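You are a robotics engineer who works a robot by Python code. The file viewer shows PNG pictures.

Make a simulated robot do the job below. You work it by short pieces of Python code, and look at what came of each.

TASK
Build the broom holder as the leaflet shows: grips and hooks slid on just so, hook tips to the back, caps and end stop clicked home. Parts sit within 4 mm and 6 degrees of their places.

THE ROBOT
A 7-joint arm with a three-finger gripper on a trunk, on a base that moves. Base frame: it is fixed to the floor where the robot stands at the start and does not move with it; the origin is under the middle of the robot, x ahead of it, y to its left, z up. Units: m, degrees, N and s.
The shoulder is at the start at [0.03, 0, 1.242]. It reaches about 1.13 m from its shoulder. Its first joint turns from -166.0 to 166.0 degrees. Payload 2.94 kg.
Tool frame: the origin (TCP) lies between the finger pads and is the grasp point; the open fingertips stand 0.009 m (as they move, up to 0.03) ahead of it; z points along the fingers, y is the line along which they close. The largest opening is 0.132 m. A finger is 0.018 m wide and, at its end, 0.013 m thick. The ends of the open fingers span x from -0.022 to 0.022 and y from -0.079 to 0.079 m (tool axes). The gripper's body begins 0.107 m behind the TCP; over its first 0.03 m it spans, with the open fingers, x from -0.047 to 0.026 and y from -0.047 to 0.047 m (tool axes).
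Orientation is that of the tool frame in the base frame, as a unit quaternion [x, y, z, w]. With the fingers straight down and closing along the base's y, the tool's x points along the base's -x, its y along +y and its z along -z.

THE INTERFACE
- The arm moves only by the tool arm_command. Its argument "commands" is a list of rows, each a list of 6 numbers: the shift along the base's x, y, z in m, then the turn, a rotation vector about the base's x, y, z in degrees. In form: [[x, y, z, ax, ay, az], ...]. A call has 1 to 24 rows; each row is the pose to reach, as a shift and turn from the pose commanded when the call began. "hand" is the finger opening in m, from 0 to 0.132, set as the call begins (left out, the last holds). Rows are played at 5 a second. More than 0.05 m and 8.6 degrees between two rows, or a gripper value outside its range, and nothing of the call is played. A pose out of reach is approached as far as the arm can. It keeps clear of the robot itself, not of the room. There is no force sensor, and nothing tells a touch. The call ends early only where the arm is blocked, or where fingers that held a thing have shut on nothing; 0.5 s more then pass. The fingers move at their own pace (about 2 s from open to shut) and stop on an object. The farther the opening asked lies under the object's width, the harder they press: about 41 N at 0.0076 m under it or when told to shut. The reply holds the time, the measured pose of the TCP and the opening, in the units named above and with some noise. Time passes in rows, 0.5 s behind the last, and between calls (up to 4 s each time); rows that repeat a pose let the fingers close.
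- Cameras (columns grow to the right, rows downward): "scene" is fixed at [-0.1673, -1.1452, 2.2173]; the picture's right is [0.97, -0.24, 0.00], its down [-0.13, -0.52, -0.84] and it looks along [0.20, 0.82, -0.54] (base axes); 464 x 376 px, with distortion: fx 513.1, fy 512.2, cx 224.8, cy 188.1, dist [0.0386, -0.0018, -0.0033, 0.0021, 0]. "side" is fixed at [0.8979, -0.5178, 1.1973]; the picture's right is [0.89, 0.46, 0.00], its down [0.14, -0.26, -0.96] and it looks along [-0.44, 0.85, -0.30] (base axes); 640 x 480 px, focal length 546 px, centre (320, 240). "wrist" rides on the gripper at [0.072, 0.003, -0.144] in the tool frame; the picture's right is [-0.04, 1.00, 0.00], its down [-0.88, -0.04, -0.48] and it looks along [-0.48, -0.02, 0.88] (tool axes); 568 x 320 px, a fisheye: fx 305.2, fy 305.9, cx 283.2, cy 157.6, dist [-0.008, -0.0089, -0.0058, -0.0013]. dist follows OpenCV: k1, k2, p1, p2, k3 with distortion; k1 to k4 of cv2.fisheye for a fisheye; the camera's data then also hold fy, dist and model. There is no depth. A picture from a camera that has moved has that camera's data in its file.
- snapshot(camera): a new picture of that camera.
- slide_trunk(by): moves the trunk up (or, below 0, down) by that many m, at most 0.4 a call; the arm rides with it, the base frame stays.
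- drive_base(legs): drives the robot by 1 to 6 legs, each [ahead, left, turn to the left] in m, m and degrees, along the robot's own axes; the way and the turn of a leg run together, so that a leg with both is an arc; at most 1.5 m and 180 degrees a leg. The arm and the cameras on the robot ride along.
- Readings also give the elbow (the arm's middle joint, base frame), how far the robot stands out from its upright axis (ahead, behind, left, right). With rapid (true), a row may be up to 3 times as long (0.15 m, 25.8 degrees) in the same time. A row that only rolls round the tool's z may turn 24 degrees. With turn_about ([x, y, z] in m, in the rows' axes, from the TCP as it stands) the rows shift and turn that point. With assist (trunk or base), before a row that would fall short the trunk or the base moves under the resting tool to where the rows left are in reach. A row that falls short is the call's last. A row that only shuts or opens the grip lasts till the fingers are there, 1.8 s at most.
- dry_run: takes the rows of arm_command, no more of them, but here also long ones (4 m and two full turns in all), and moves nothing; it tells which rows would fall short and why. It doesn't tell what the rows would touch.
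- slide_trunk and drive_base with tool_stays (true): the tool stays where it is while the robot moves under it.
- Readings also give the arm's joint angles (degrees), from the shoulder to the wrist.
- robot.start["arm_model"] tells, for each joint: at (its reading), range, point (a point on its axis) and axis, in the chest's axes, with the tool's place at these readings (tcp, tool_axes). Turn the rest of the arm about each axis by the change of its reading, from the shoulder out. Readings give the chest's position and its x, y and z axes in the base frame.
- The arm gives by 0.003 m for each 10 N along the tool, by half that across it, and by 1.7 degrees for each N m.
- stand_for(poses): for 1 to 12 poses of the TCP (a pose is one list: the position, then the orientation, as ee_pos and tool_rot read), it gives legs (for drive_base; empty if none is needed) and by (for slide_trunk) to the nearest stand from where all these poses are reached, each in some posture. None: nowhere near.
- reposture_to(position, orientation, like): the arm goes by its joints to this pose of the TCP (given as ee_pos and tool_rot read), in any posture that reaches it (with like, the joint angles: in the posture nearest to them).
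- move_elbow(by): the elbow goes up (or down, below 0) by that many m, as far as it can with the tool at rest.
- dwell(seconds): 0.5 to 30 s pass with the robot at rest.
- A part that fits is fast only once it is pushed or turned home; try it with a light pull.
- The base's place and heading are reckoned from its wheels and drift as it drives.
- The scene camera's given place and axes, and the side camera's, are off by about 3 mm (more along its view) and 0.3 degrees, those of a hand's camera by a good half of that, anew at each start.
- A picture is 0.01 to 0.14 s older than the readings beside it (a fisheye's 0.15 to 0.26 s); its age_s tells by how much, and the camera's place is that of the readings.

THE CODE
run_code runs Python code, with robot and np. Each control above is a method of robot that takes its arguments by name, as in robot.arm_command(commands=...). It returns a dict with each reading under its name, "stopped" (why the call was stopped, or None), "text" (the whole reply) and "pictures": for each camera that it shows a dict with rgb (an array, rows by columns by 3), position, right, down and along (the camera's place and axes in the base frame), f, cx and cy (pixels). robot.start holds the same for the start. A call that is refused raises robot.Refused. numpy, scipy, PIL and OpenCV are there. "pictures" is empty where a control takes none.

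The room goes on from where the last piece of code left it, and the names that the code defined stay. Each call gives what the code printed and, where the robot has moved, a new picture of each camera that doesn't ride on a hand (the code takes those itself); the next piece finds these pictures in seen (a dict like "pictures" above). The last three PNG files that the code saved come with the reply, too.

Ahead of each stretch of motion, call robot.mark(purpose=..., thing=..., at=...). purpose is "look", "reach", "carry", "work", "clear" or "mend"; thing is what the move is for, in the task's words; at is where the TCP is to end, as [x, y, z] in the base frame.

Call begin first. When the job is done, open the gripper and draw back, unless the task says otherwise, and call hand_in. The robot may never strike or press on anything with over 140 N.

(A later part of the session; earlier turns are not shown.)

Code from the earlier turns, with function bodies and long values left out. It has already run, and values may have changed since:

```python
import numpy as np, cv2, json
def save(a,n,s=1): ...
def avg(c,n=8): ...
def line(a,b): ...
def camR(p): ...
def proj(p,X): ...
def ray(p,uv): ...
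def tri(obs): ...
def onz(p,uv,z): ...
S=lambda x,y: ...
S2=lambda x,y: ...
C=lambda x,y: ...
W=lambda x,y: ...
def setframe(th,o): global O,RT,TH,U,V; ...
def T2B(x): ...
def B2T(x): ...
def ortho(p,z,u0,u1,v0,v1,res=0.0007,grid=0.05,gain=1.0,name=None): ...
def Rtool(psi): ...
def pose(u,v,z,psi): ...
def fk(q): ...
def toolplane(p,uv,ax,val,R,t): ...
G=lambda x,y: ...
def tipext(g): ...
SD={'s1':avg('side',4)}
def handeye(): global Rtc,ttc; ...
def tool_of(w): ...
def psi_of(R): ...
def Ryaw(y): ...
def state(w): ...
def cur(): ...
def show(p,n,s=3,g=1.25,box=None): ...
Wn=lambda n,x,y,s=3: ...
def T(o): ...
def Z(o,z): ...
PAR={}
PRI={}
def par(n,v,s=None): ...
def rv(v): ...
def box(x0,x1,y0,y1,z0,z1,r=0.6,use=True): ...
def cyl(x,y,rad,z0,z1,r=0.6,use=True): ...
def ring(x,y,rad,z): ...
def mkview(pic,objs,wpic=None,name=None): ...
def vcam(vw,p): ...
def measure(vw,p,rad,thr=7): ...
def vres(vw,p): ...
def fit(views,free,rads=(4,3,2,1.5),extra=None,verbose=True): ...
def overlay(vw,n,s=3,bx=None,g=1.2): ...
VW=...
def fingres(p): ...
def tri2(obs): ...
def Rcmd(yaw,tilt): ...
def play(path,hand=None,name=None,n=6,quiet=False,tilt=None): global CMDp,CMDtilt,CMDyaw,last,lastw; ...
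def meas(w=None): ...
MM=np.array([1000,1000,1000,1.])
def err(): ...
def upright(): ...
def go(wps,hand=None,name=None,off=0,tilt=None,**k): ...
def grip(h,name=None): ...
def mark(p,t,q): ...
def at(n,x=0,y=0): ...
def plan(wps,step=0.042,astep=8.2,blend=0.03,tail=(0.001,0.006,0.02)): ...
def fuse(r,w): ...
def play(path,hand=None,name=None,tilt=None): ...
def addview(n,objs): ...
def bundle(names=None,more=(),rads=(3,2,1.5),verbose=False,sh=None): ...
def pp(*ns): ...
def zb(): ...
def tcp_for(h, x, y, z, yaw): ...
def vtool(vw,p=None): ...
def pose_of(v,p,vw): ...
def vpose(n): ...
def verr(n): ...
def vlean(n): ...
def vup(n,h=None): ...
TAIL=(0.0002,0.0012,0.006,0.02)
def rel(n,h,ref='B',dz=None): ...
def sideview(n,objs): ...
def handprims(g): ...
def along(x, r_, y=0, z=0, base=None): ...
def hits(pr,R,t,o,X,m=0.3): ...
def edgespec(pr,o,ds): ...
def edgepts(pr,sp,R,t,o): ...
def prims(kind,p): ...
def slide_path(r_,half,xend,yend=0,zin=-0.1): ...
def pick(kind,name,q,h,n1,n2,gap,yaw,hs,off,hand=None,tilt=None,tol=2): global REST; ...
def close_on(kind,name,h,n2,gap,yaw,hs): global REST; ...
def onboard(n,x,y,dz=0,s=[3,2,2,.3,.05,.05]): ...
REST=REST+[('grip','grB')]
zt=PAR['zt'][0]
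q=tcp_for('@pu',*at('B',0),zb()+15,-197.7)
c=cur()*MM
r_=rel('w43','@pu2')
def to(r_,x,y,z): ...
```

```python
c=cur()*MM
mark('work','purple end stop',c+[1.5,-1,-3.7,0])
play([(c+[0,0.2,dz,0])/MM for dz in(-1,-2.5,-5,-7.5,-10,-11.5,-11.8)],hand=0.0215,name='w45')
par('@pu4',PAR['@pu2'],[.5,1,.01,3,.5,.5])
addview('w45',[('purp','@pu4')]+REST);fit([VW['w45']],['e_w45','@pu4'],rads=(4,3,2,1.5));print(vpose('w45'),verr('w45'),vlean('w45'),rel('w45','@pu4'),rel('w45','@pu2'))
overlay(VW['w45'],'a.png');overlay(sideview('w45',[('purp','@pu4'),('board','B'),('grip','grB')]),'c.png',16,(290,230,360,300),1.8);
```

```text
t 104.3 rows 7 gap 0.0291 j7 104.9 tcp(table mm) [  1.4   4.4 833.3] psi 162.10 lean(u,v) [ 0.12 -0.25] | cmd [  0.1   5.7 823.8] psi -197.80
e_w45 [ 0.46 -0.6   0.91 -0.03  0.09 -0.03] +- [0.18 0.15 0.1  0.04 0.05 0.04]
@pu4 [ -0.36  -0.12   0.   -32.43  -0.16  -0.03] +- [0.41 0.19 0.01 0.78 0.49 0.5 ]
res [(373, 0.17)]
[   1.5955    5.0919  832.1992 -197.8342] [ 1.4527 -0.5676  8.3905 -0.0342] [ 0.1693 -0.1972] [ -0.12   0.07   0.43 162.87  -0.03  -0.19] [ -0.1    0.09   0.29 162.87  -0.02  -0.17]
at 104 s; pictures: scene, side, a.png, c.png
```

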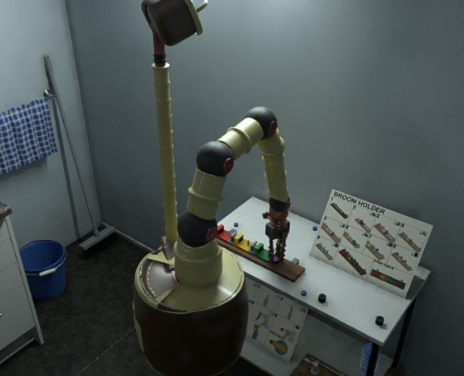

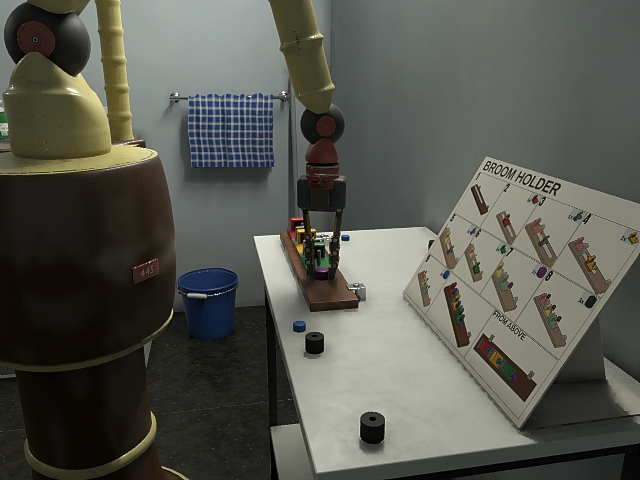

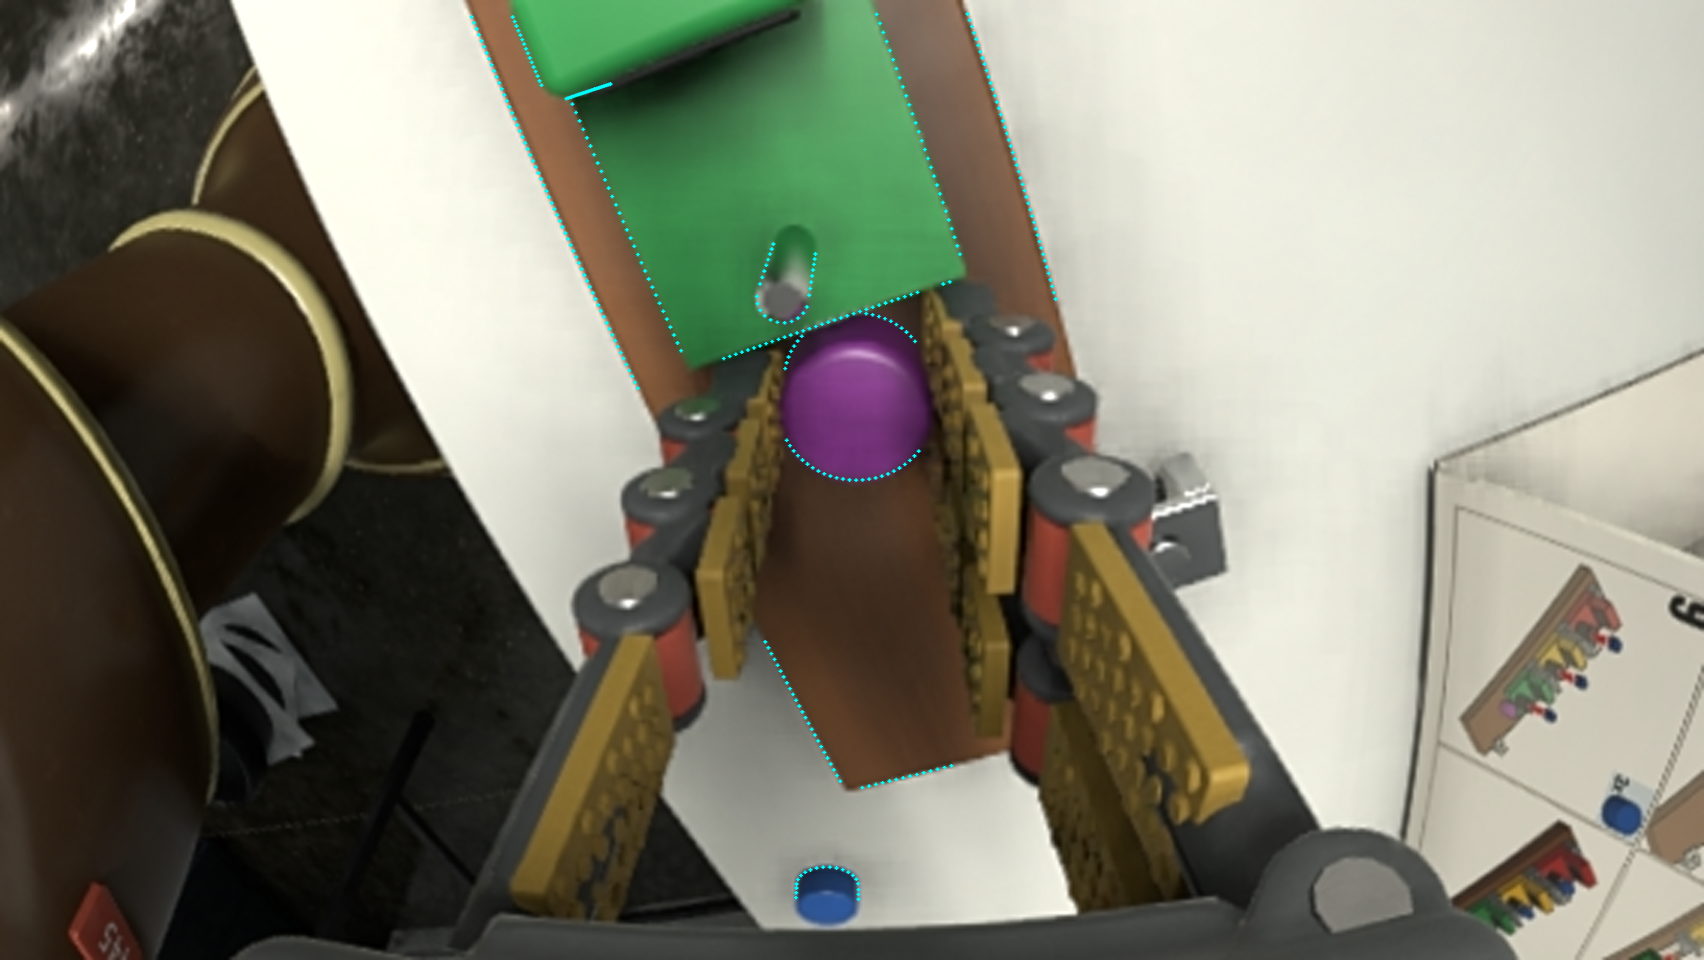

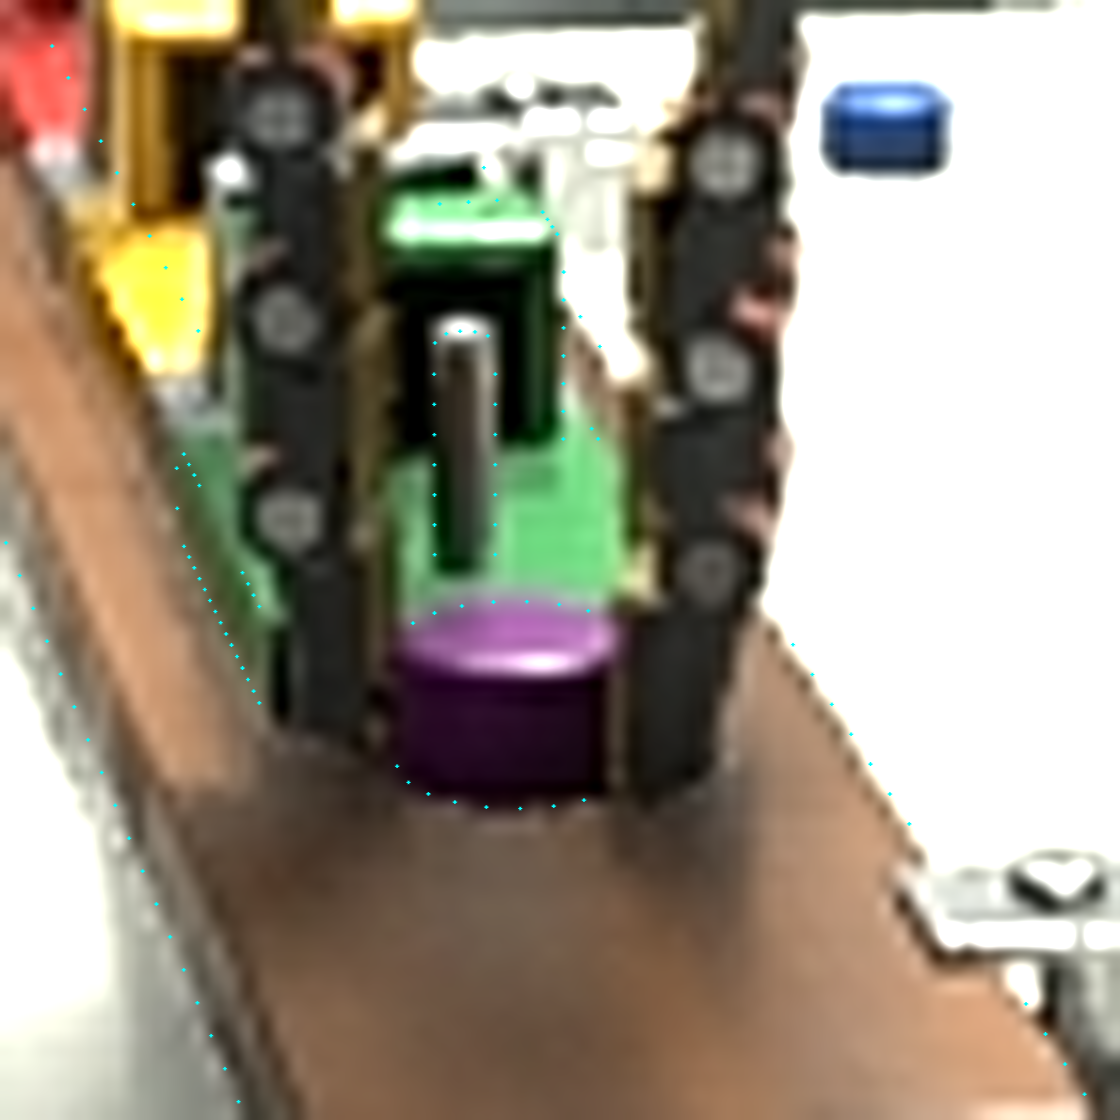

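```python
c=cur()*MM
play([np.array([c[0],c[1],z,c[3]])/MM for z in(828.5,831.5,833,833.4,833.5)],name='w46')
par('@pu5',PAR['@pu2'],[.5,1,.01,3,.5,.5])
addview('w46',[('purp','@pu5')]+REST);fit([VW['w46']],['e_w46','@pu5'],rads=(4,3,2,1.5));print(vpose('w46'),verr('w46'),vlean('w46'),rel('w46','@pu5'))
```

```text
t 105.4 rows 5 gap 0.0291 j7 104.8 tcp(table mm) [  1.4   4.4 833.3] psi 162.14 lean(u,v) [ 0.08 -0.12] | cmd [  0.1   5.7 833.5] psi -197.80
e_w46 [ 0.64 -0.74  0.92 -0.08  0.02 -0.07] +- [0.18 0.15 0.1  0.04 0.05 0.04]
@pu5 [ -0.4   -0.18   0.   -32.44  -0.16  -0.03] +- [0.42 0.2  0.01 0.8  0.49 0.5 ]
res [(373, 0.18)]
[   1.6224    5.0414  832.2214 -197.7905] [ 1.4796 -0.6181 -1.2786  0.0095] [ 0.1527 -0.1587] [ -0.05   0.08   0.45 162.92   0.01  -0.17]
at 105 s; pictures: scene, side
```

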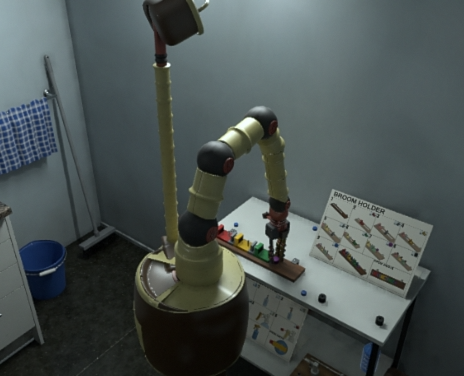

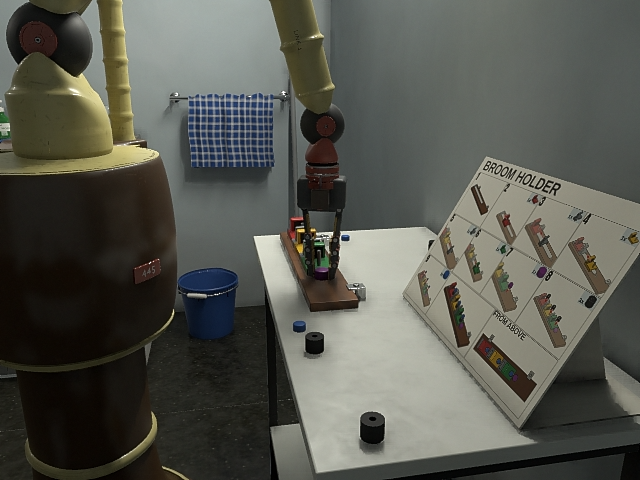

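```python
c=cur()*MM
mark('clear','purple end stop',c+[5,0,35,0])
grip(0.0355)
onboard('puB',0,0,0.2,[.3,.3,.01,.5,.05,.05]); REST=REST+[('purp','puB')]
PSI=-168.7
q=[*at('r2'),858,PSI]
mark('reach','roller for the green grip',[q[0],q[1],820])
go([c+[1.5,-1.3,38,0],[q[0]-8,q[1],880,q[3]],q],name='w47',off=np.array([0.3,-1.3,1.4,0]),tail=TAIL,step=0.045,blend=0.018)
addview('w47',REST);fit([VW['w47']],['e_w47','r2'],rads=(5,3,2));bundle(rads=(2,1.5));pp('r2','roll','zt');print(vpose('w47'),verr('w47'),vlean('w47'))
overlay(VW['w47'],'a.png');
```

```text
t 106.3 rows 1 gap 0.0356 j7 104.9 tcp(table mm) [  1.5   4.2 833.8] psi 162.18 lean(u,v) [ 0.13 -0.23] | cmd [  0.1   5.7 833.5] psi -197.80
t 110.5 rows 16 gap 0.0356 j7 28.2 tcp(table mm) [475.1 -33.1 858.6] psi -168.68 lean(u,v) [0.01 0.21] | cmd [474.5 -32.3 856.6] psi -168.70
e_w47 [-0.02 -0.14  0.24  0.01 -0.   -0.  ] +- [0.7  0.65 0.53 0.1  0.1  0.1 ]
r2 [473.65 -33.07   0.  ] +- [0.82 0.79 0.01]
res [(91, 0.15)]
r2 [474.62 -33.57   0.  ]
roll [14.47 23.95  4.33]
zt [781.9]
[ 475.8076  -33.5953  858.5211 -168.6909] [ 1.3571 -1.3111  1.9211  0.0091] [0.0539 0.1749]
at 110 s; pictures: scene, side, a.png
```

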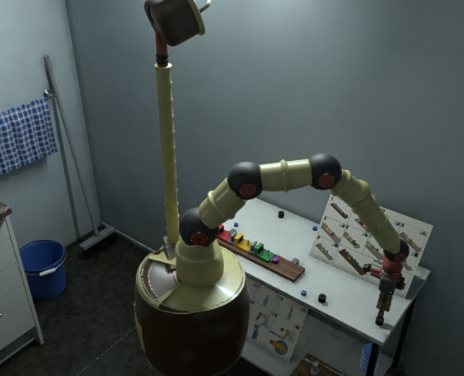

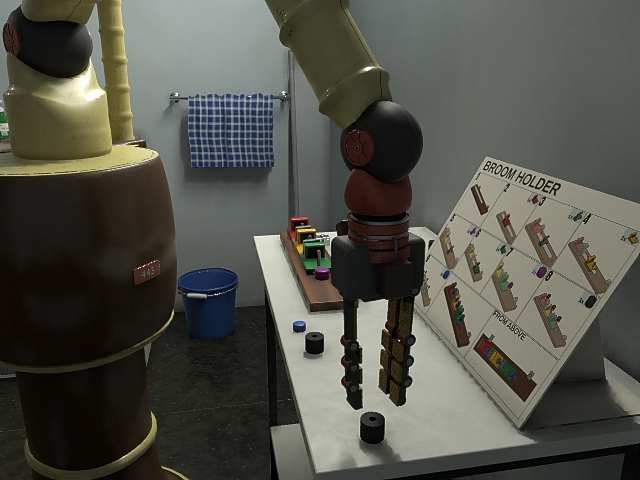

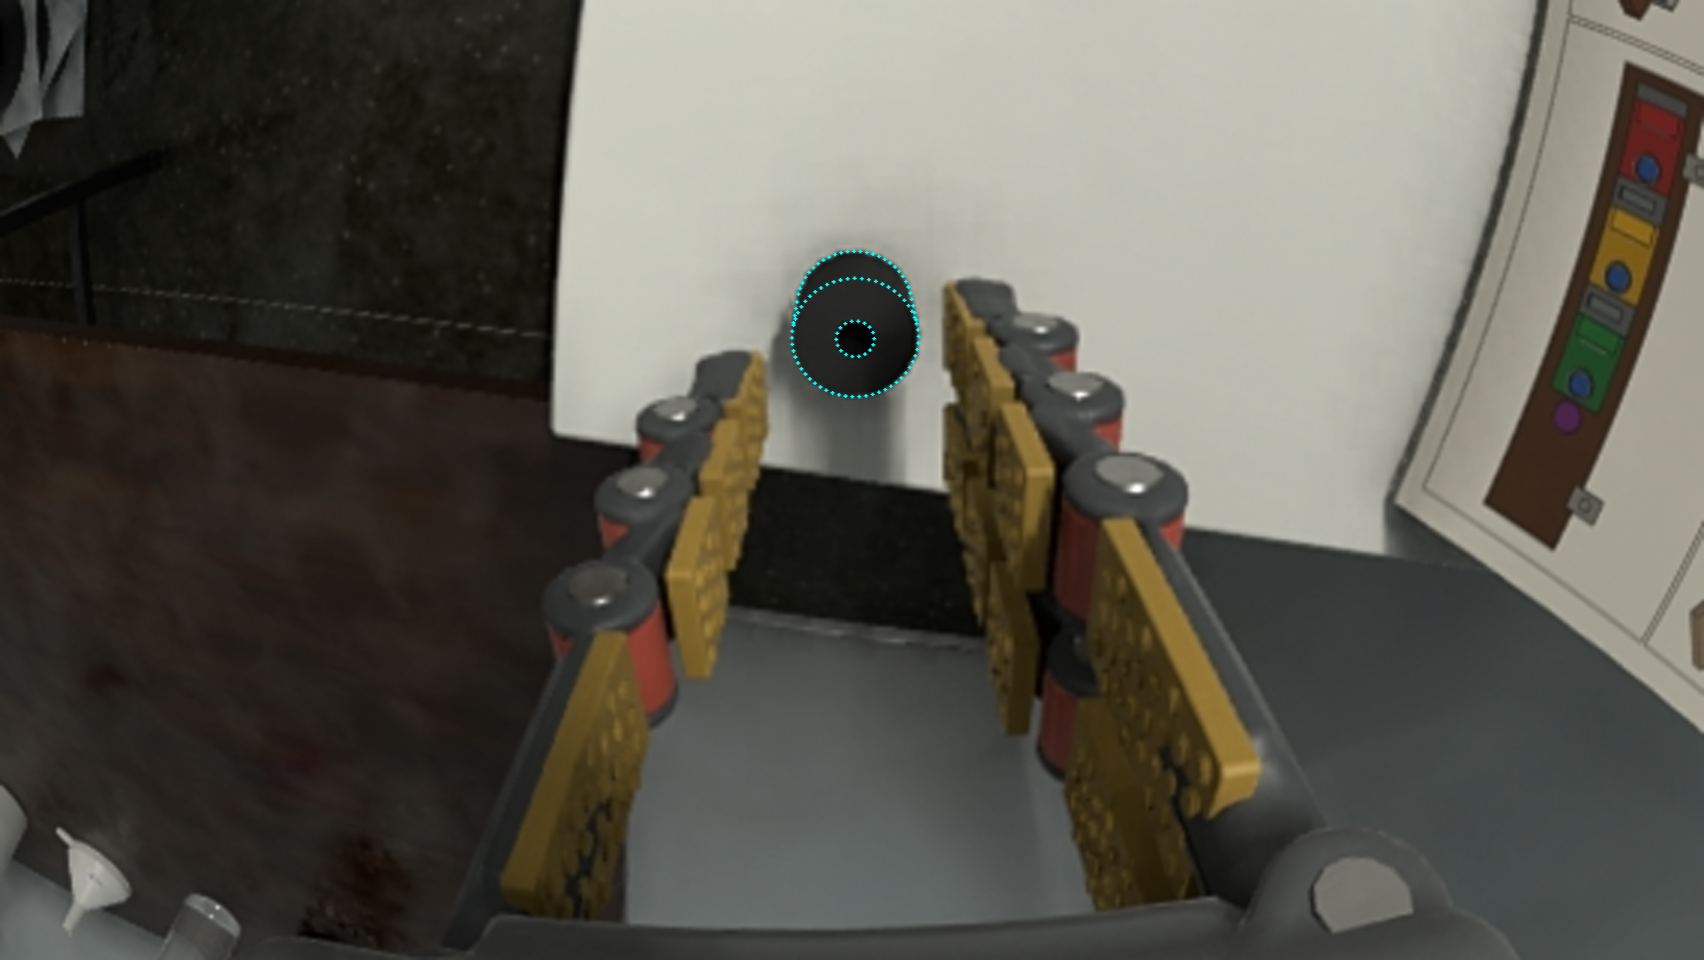

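```python
def graspq(n,tip,gap,psi): 
    d=rv([0,0,psi])@[0.5,0.1,0]; return np.array([*(at(n)+d[:2]),PAR['zt'][0]+tip+tipext(gap)*1000,psi])
def pinrel(n,h,g):
    # bottom centre of held thing relative to the foot (plate underside) of g's pin axis, board axes
    R,t=pose_of(h,PAR,VW[n]); Rg,tg=pose_of(g,PAR,VW[n]); top=tg+Rg@[PAR['pin'][0],0,PAR['pin'][2]]
    d=rv([0,0,-PAR['B'][2]])@(t-top); d[2]+=PAR['pin'][2]; return np.round(np.r_[d,np.degrees(R[:2,2])],2)
q=graspq('r2',7,0.028,PSI)
pick('roll','r2',q,'@r2','w48','w49',0.0245,0,[1.5,1,.01,.6,.2,.2],np.array([0.9,-1.3,1.5,0]),hand=0.042,tol=1.6)
assert 0.027<last['finger_gap']<0.0295
q=tcp_for('@r2',*at('grB',PAR['pin'][0]),zb()+51,PSI);print(q)
mark('carry','roller for the green grip',q-[0,0,37,0])
c=cur()*MM
go([[c[0]-3,c[1]-1.3,868,c[3]],[q[0]+12,q[1],904,q[3]],q],name='w50',off=np.array([1.4,-0.8,1.2,0.]),tail=TAIL,step=0.042,blend=0.02)
par('@r2b',PAR['@r2'],[2,2,.01,.4,.2,.2])
addview('w50',[('roll','@r2b')]+REST);fit([VW['w50']],['e_w50','@r2b'],rads=(3,2,1.5));print(vpose('w50'),verr('w50'),vlean('w50'),pinrel('w50','@r2b','grB'))
overlay(VW['w50'],'a.png');overlay(sideview('w50',[('roll','@r2b'),('purp','puB'),('grip','grB')]),'c.png',16,(280,215,355,290),1.6);
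```

```text
t 111.4 rows 4 gap 0.0417 j7 28.3 tcp(table mm) [474.2 -34.4 819.3] psi -168.69 lean(u,v) [-0.07  0.15] | cmd [473.2 -32.5 816.6] psi -168.70
at grasp, off by [0.1352 0.471  1.3363 0.0393] lean [-0.0818  0.2043]
t 112.8 rows 1 gap 0.0279 j7 28.3 tcp(table mm) [473.1 -33.8 817.7] psi -168.74 lean(u,v) [-0.13  0.03] | cmd [473.2 -32.5 816.6] psi -168.70
e_w49 [-0. -0. -0. -0.  0.  0.] +- [0.7 0.7 0.7 0.1 0.1 0.1]
@r2 [ -1.59   0.2    0.   -35.67   0.05   0.12] +- [0.19 0.12 0.01 0.42 0.19 0.19]
res [(63, 0.12)]
[ 473.0991  -33.7788  817.714  -168.736 ] [-0.1457 -1.3123  1.0717 -0.036 ] [-0.1292  0.0316] [ 472.83  -32.72    0.14 -168.03    0.01    0.  ]
[ -33.1726    5.2425  886.189  -168.7   ]
t 117.5 rows 18 gap 0.0279 j7 79.0 tcp(table mm) [-33.7   5.2 886. ] psi -168.66 lean(u,v) [-0.05  0.  ] | cmd [-34.6   6.  885. ] psi -168.70
e_w50 [ 0.63 -0.25  0.46  0.1   0.14 -0.09] +- [0.15 0.21 0.13 0.05 0.03 0.03]
@r2b [ -1.52   0.25   0.   -35.63   0.03   0.12] +- [0.16 0.1  0.01 0.32 0.19 0.18]
res [(460, 0.24)]
[ -34.1565    6.1782  885.3068 -168.5134] [0.4161 0.1356 0.3179 0.1866] [-0.1642  0.0706] [-1.1   0.93 50.23  0.04 -0.06]
at 118 s; pictures: scene, side, a.png, c.png
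```

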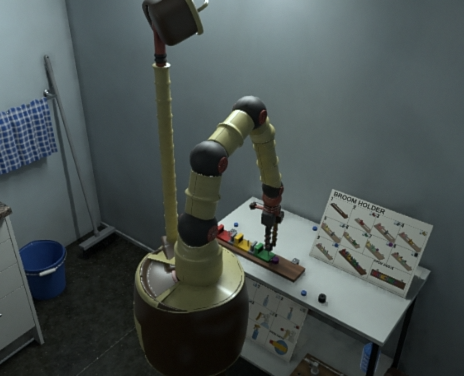

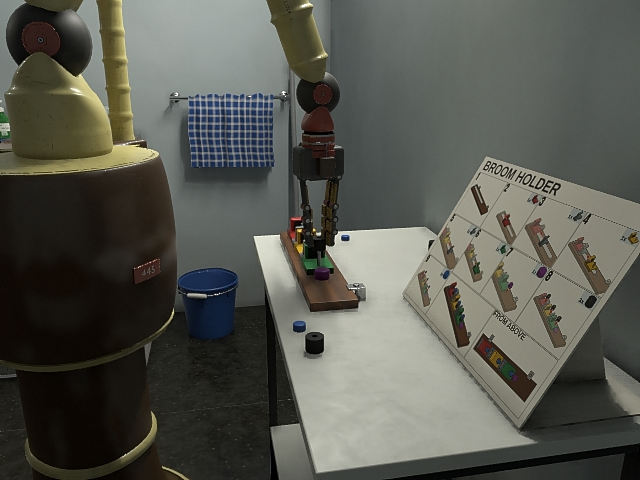

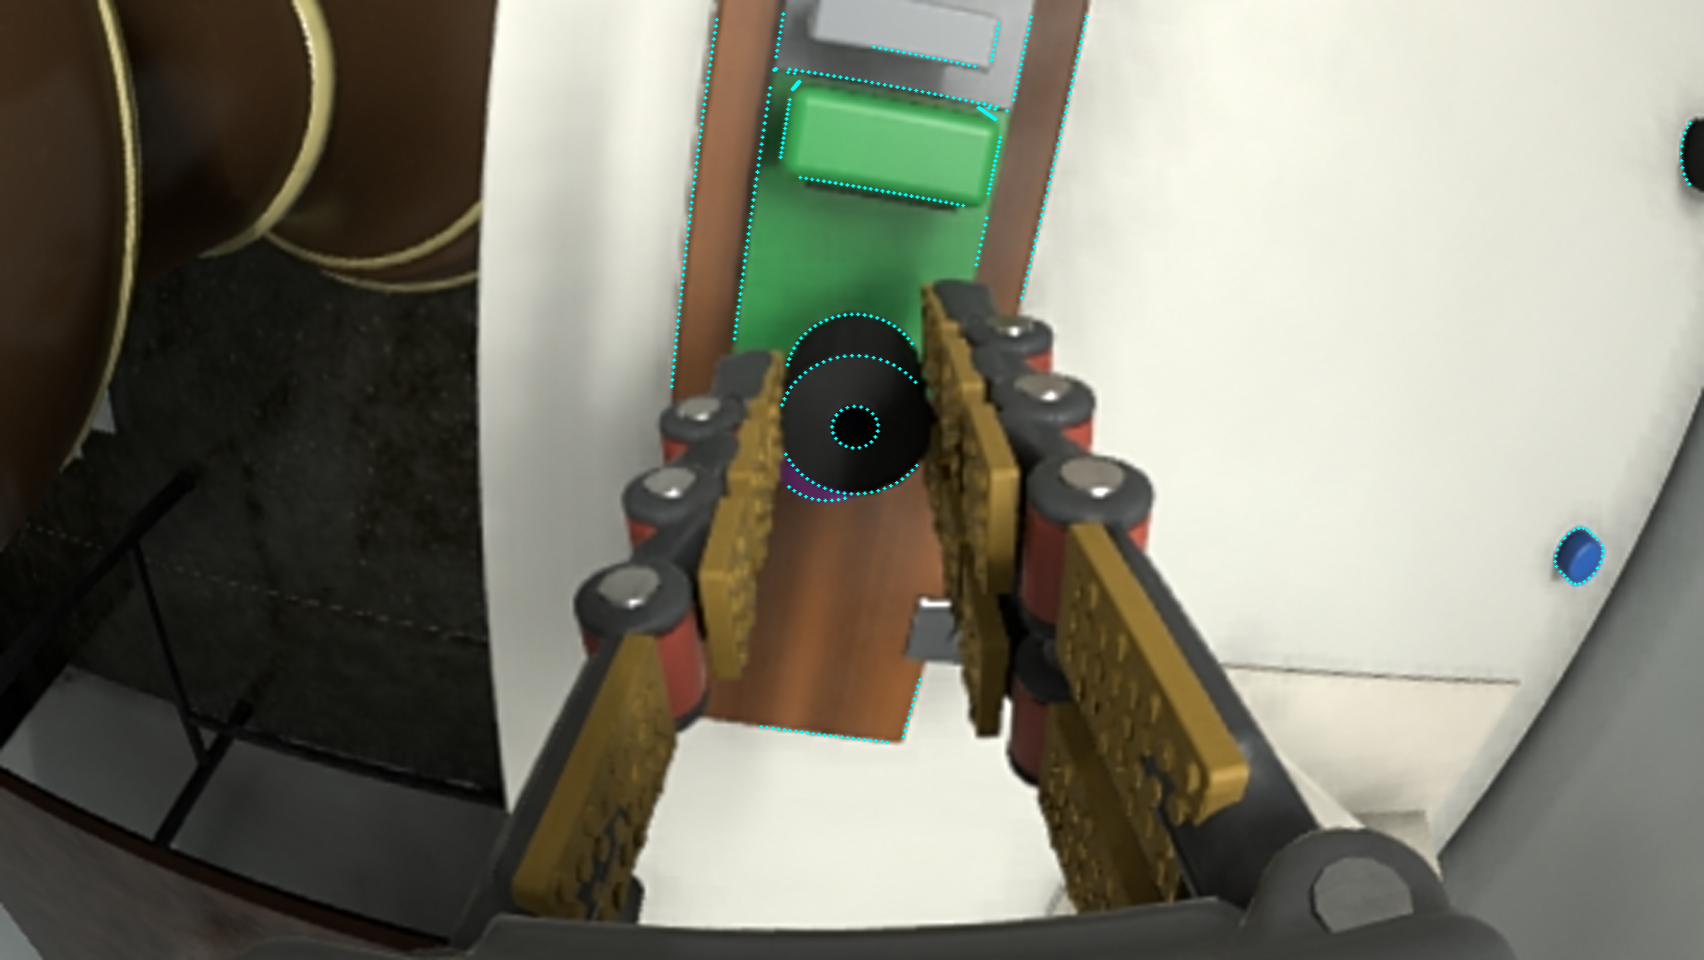

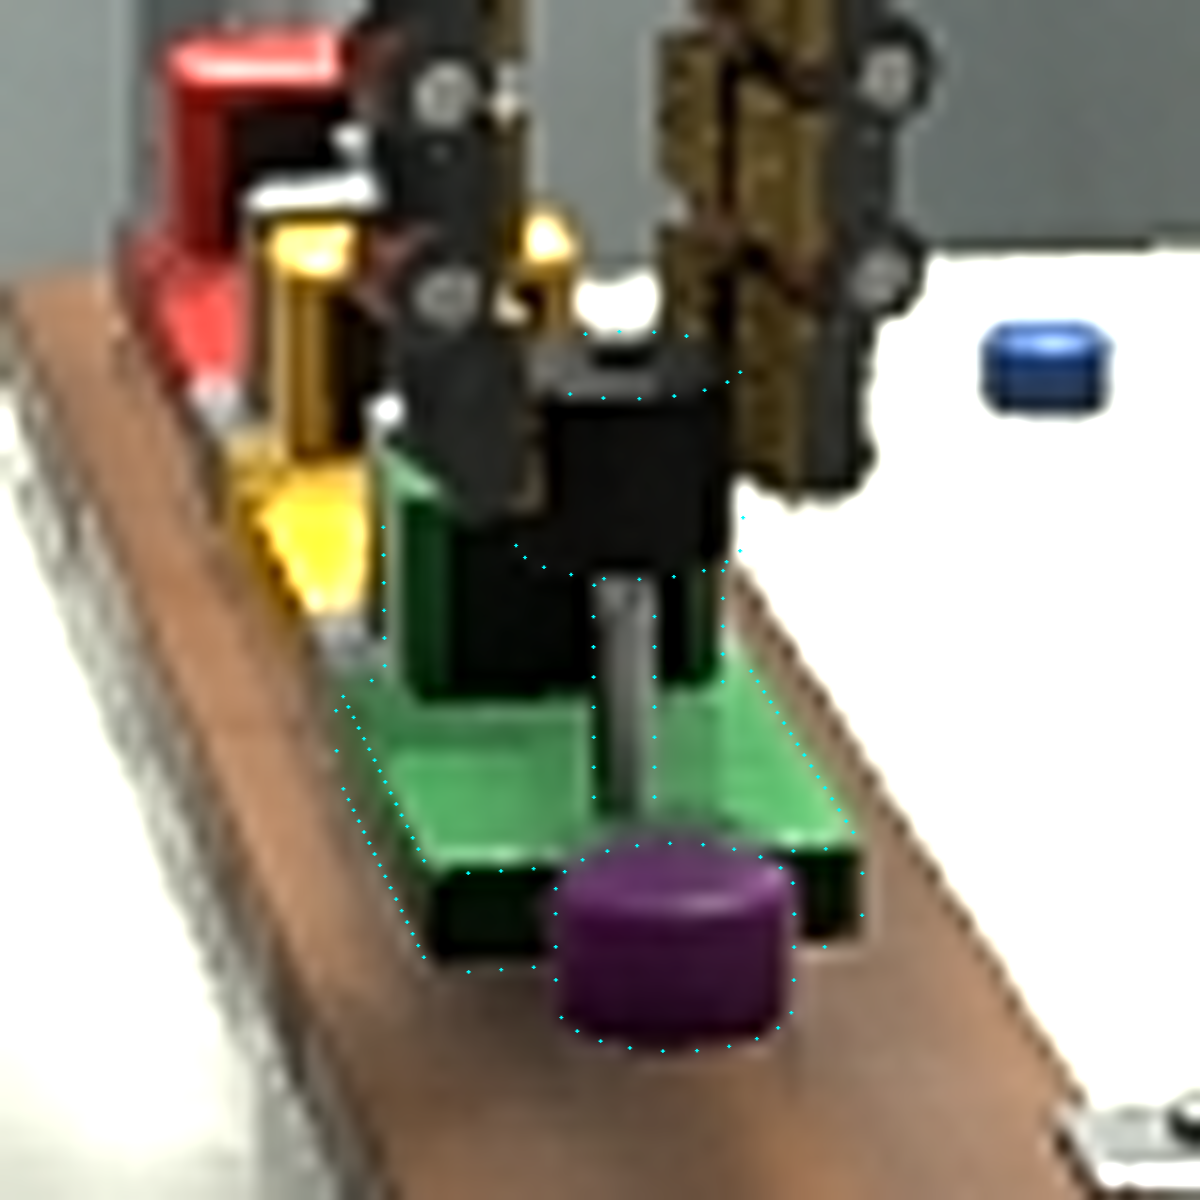

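```python
bundle(rads=(2,1.5));r_=pinrel('w50','@r2b','grB');print(r_,verr('w50'))
play([to(r_,r_[0]*.4,r_[1]*.4,z) for z in(47.2,46.8)],name='w51')
addview('w51',[('roll','@r2b')]+REST);fit([VW['w51']],['e_w51'],rads=(3,2,1.5));print(vpose('w51'),verr('w51'),vlean('w51'),pinrel('w51','@r2b','grB'))
```

```text
[-1.09  0.89 50.22  0.02 -0.06] [0.2913 0.0882 0.3328 0.1664]
t 118.3 rows 2 gap 0.0279 j7 79.0 tcp(table mm) [-32.9   3.4 882.6] psi -168.71 lean(u,v) [-0.01 -0.01] | cmd [-33.9   5.5 881.6] psi -168.70
e_w51 [ 1.72  0.88  0.76  0.07  0.15 -0.1 ] +- [0.15 0.21 0.13 0.05 0.03 0.03]
res [(496, 0.22)]
[ -32.2639    5.6488  882.2314 -168.5501] [1.6614 0.1483 0.6624 0.1499] [-0.0961  0.0605] [ 0.96  0.43 47.13 -0.03 -0.05]
at 118 s; pictures: scene, side
```

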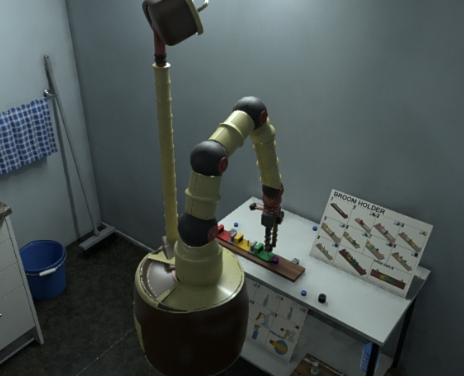

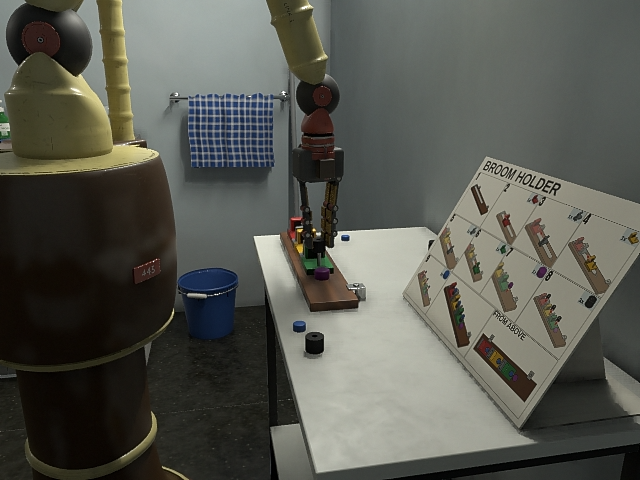

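```python
r_=pinrel('w51','@r2b','grB')
play([to(r_,0.2,0.15,z) for z in(46.6,45.4,43.6,41.4,40.2)],name='w52')
par('@r2c',PAR['@r2b'],[2,2,.01,2,.5,.5])
addview('w52',[('roll','@r2c')]+REST);fit([VW['w52']],['e_w52','@r2c'],rads=(4,3,2,1.5));r_=pinrel('w52','@r2c','grB');print(verr('w52'),r_)
assert r_[2]<43
play([to(r_,r_[0],r_[1],z) for z in(36,29,22,17,14.6,13.9,13.8)],name='w53')
par('@r2d',PAR['@r2b'],[2,2,.01,2,.5,.5])
addview('w53',[('roll','@r2d')]+REST);fit([VW['w53']],['e_w53','@r2d'],rads=(4,3,2,1.5));r_=pinrel('w53','@r2d','grB');print(verr('w53'),r_)
overlay(VW['w53'],'a.png');overlay(sideview('w53',[('roll','@r2d'),('purp','puB'),('grip','grB')]),'c.png',16,(280,215,355,290),1.6);
```

```text
t 119.5 rows 5 gap 0.0279 j7 79.5 tcp(table mm) [-34.4   4.7 876. ] psi -168.74 lean(u,v) [-0.11  0.02] | cmd [-34.7   5.2 874.6] psi -168.70
e_w52 [-0.22  1.15 -0.66 -0.01  0.15 -0.13] +- [0.15 0.21 0.13 0.05 0.04 0.03]
@r2c [ -1.56   0.19   0.   -35.8   -0.02   0.13] +- [0.23 0.12 0.01 0.54 0.36 0.36]
res [(464, 0.2)]
[ 1.0048 -0.248   2.4823  0.1369] [-0.39 -0.18 41.86 -0.01 -0.13]
t 121.0 rows 7 gap 0.0279 j7 79.4 tcp(table mm) [-34.6   4.9 849.7] psi -168.72 lean(u,v) [-0.1   0.07] | cmd [-34.7   5.2 846.6] psi -168.70
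e_w53 [-0.08  0.45  0.78 -0.02  0.06 -0.13] +- [0.12 0.14 0.09 0.04 0.03 0.03]
@r2d [ -1.5    0.11   0.   -35.57  -0.09   0.31] +- [0.25 0.16 0.01 0.62 0.41 0.35]
res [(521, 0.22)]
[ 0.8498 -0.1354  2.6245  0.1171] [-0.6  -0.02 14.18 -0.2  -0.22]
at 121 s; pictures: scene, side, a.png, c.png
```

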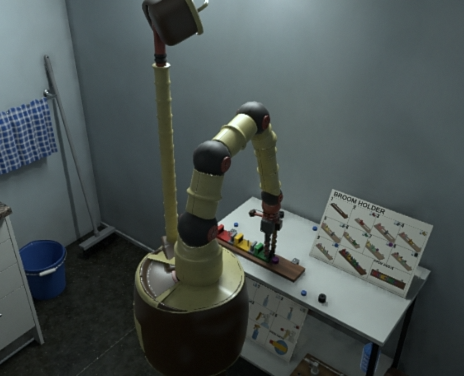

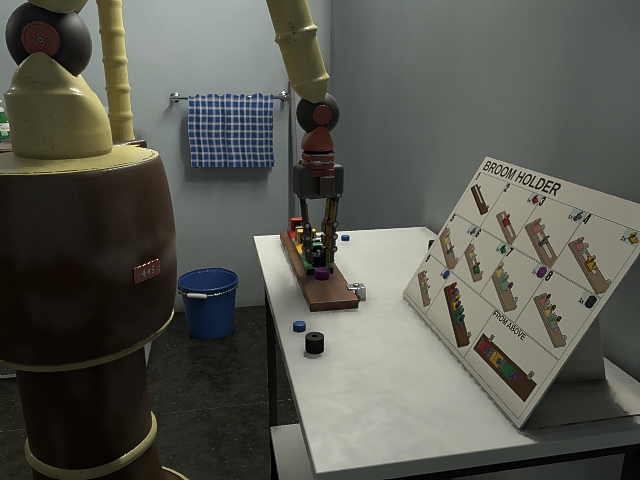

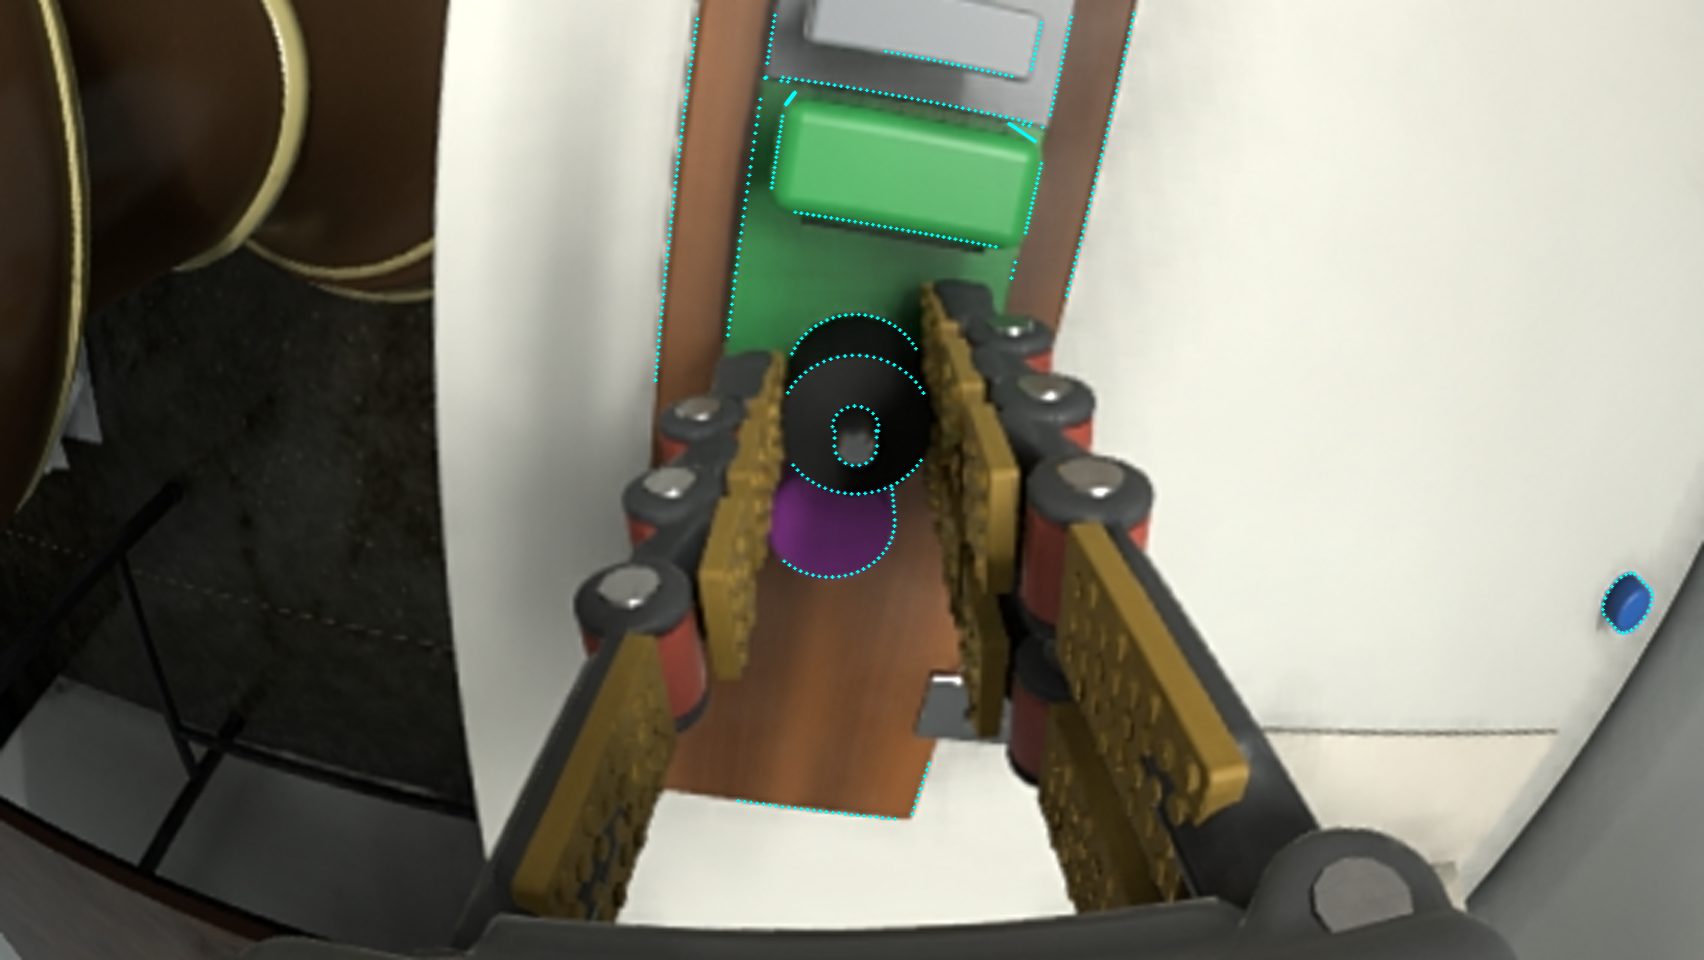

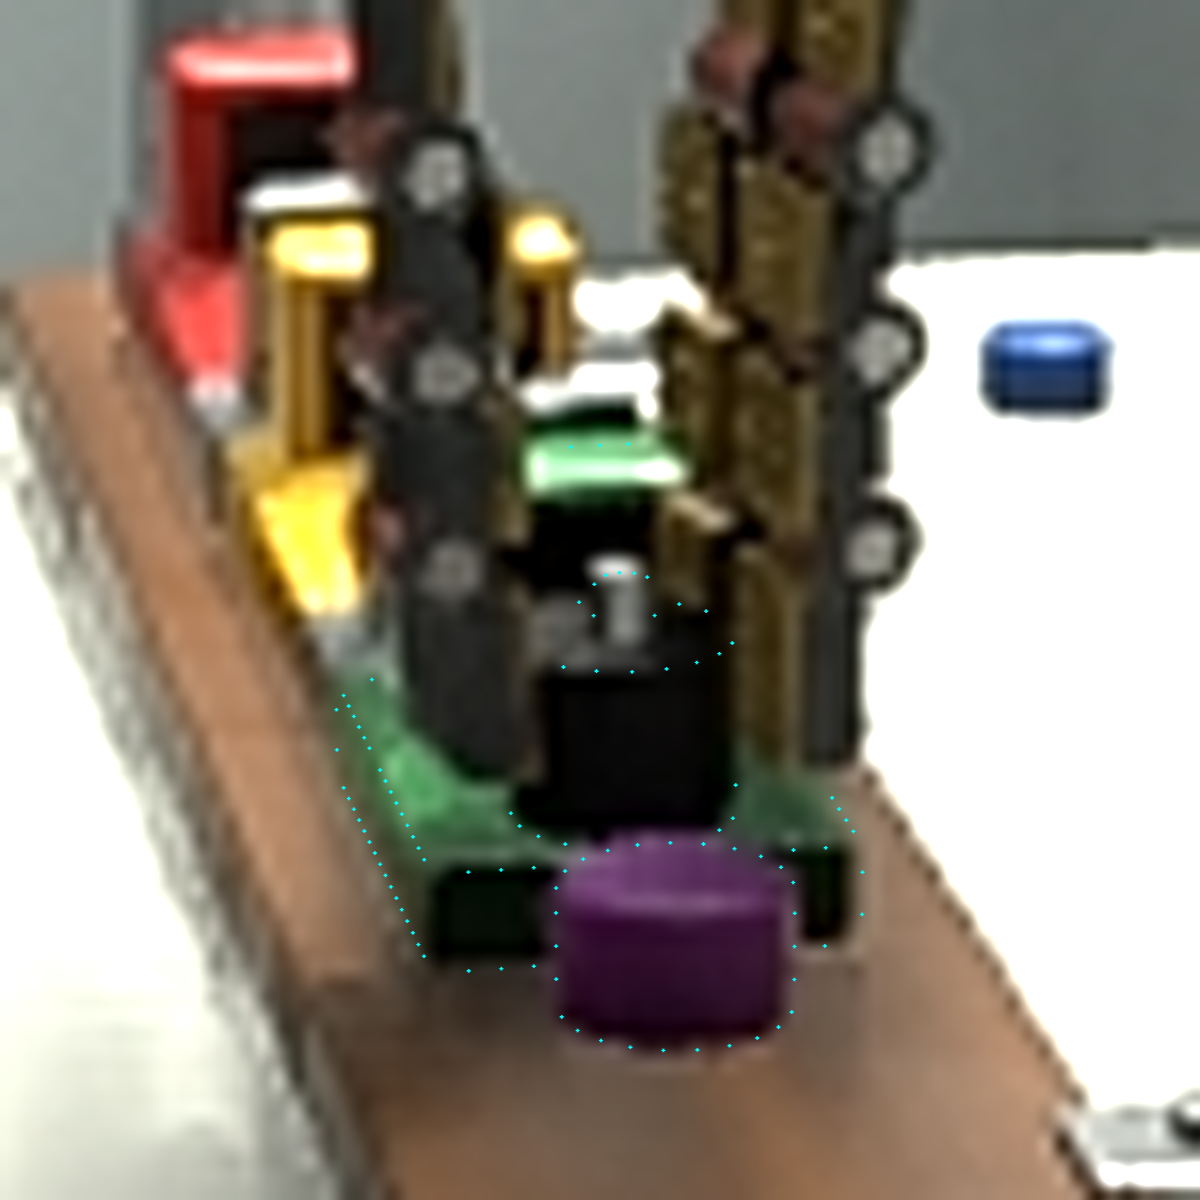

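```python
def on_pin(n,g,dz): par(n,[*at(g,PAR['pin'][0]),0,PAR[g][3]+dz,0,0],[.7,.7,.01,.7,.1,.1])
c=cur()*MM
mark('clear','roller on the green grip',c+[0,0,45,0])
grip(0.042)
on_pin('rG','grB',13.9); REST=REST+[('roll','rG')]
q=graspq('r1',7,0.028,PSI)
mark('reach','roller for the yellow grip',q)
go([c+[1,0,52,0],[q[0]-8,q[1],885,q[3]],[q[0],q[1],856,q[3]]],name='w54',off=np.array([0.3,-1.3,1.4,0]),tail=TAIL,step=0.045,blend=0.016)
addview('w54',REST);fit([VW['w54']],['e_w54'],rads=(5,3,2),verbose=False);print(vpose('w54'),verr('w54'),vlean('w54'))
overlay(VW['w54'],'b.png')
pick('roll','r1',q,'@r1','w55','w56',0.0245,0,[1.5,1,.01,.6,.2,.2],(verr('w54')+[0.3,-1.3,1.4,0])/2,tol=1.8)
assert 0.027<last['finger_gap']<0.0295
q=tcp_for('@r1',*at('yelB2',PAR['pin'][0]),zb()+50,PSI);print(q)
mark('carry','roller for the yellow grip',q-[0,0,36,0])
c=cur()*MM
TAIL2=(0.0002,0.0006,0.002,0.007,0.02)
go([[c[0]-3,c[1]-1.3,880,c[3]],[30,-20,903,PSI],[q[0]+6,q[1],903,q[3]],q],name='w57',off=np.array([1.2,-0.5,1.2,0.]),tail=TAIL2,step=0.04,blend=0.02)
par('@r1b',PAR['@r1'],[2,2,.01,.4,.2,.2])
addview('w57',[('roll','@r1b')]+REST);fit([VW['w57']],['e_w57','@r1b'],rads=(3,2,1.5));bundle(rads=(2.5,1.5));print(vpose('w57'),verr('w57'),vlean('w57'),pinrel('w57','@r1b','yelB2'),rel('w57','yelB2'))
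overlay(VW['w57'],'a.png');
```

```text
t 122.0 rows 1 gap 0.0425 j7 79.3 tcp(table mm) [-34.2   3.7 848.1] psi -168.70 lean(u,v) [-0.01 -0.03] | cmd [-34.7   5.2 846.6] psi -168.70
t 124.8 rows 12 gap 0.0425 j7 42.8 tcp(table mm) [255.5 -59.7 856.1] psi -168.69 lean(u,v) [-0.05 -0.06] | cmd [254.5 -59.1 854.6] psi -168.70
[ 255.1385  -60.2494  855.8845 -168.6661] [ 0.5941 -1.1696  1.2845  0.0339] [-0.0973 -0.1123]
t 125.8 rows 4 gap 0.0425 j7 42.8 tcp(table mm) [254.9 -60.1 818.3] psi -168.67 lean(u,v) [-0.05 -0.06] | cmd [254.4 -59.1 816.8] psi -168.72
at grasp, off by [0.1444 1.3699 0.3945 0.0271] lean [-0.0665 -0.0069]
t 127.2 rows 1 gap 0.0281 j7 43.0 tcp(table mm) [255.3 -60.5 817.6] psi -168.70 lean(u,v) [-0.12 -0.12] | cmd [254.4 -59.1 816.8] psi -168.72
e_w56 [ 0.31  0.46  0.05 -0.03  0.02  0.01] +- [0.29 0.38 0.64 0.09 0.09 0.1 ]
@r1 [ -0.57  -0.18   0.   -35.73  -0.1    0.11] +- [0.19 0.12 0.01 0.43 0.19 0.19]
res [(91, 0.16)]
[ 255.6929  -60.0848  817.7854 -168.6979] [ 1.2955 -0.9399  1.0136  0.0191] [-0.099  -0.0959] [ 254.74  -61.55    0.18 -167.99    0.03    0.01]
[-138.2872    6.9114  885.1055 -168.7   ]
t 130.9 rows 17 gap 0.0281 j7 92.2 tcp(table mm) [-139.1    5.4  884.9] psi -168.68 lean(u,v) [-0.   -0.12] | cmd [-139.5    7.4  883.9] psi -168.70
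e_w57 [ 0.66  1.12 -0.33 -0.06  0.11 -0.07] +- [0.12 0.19 0.1  0.04 0.03 0.02]
@r1b [ -0.53  -0.17   0.   -35.62  -0.16   0.11] +- [0.15 0.09 0.01 0.31 0.18 0.18]
res [(698, 0.29)]
[-138.4179    6.4187  885.3744 -168.6132] [ 1.0693 -0.9927  1.4689  0.0868] [ 0.0624 -0.0082] [ 0.11 -0.49 50.36 -0.14 -0.17] [-162.31    0.76    0.21   -0.28   -0.01   -0.01]
at 131 s; pictures: scene, side, b.png, a.png
```

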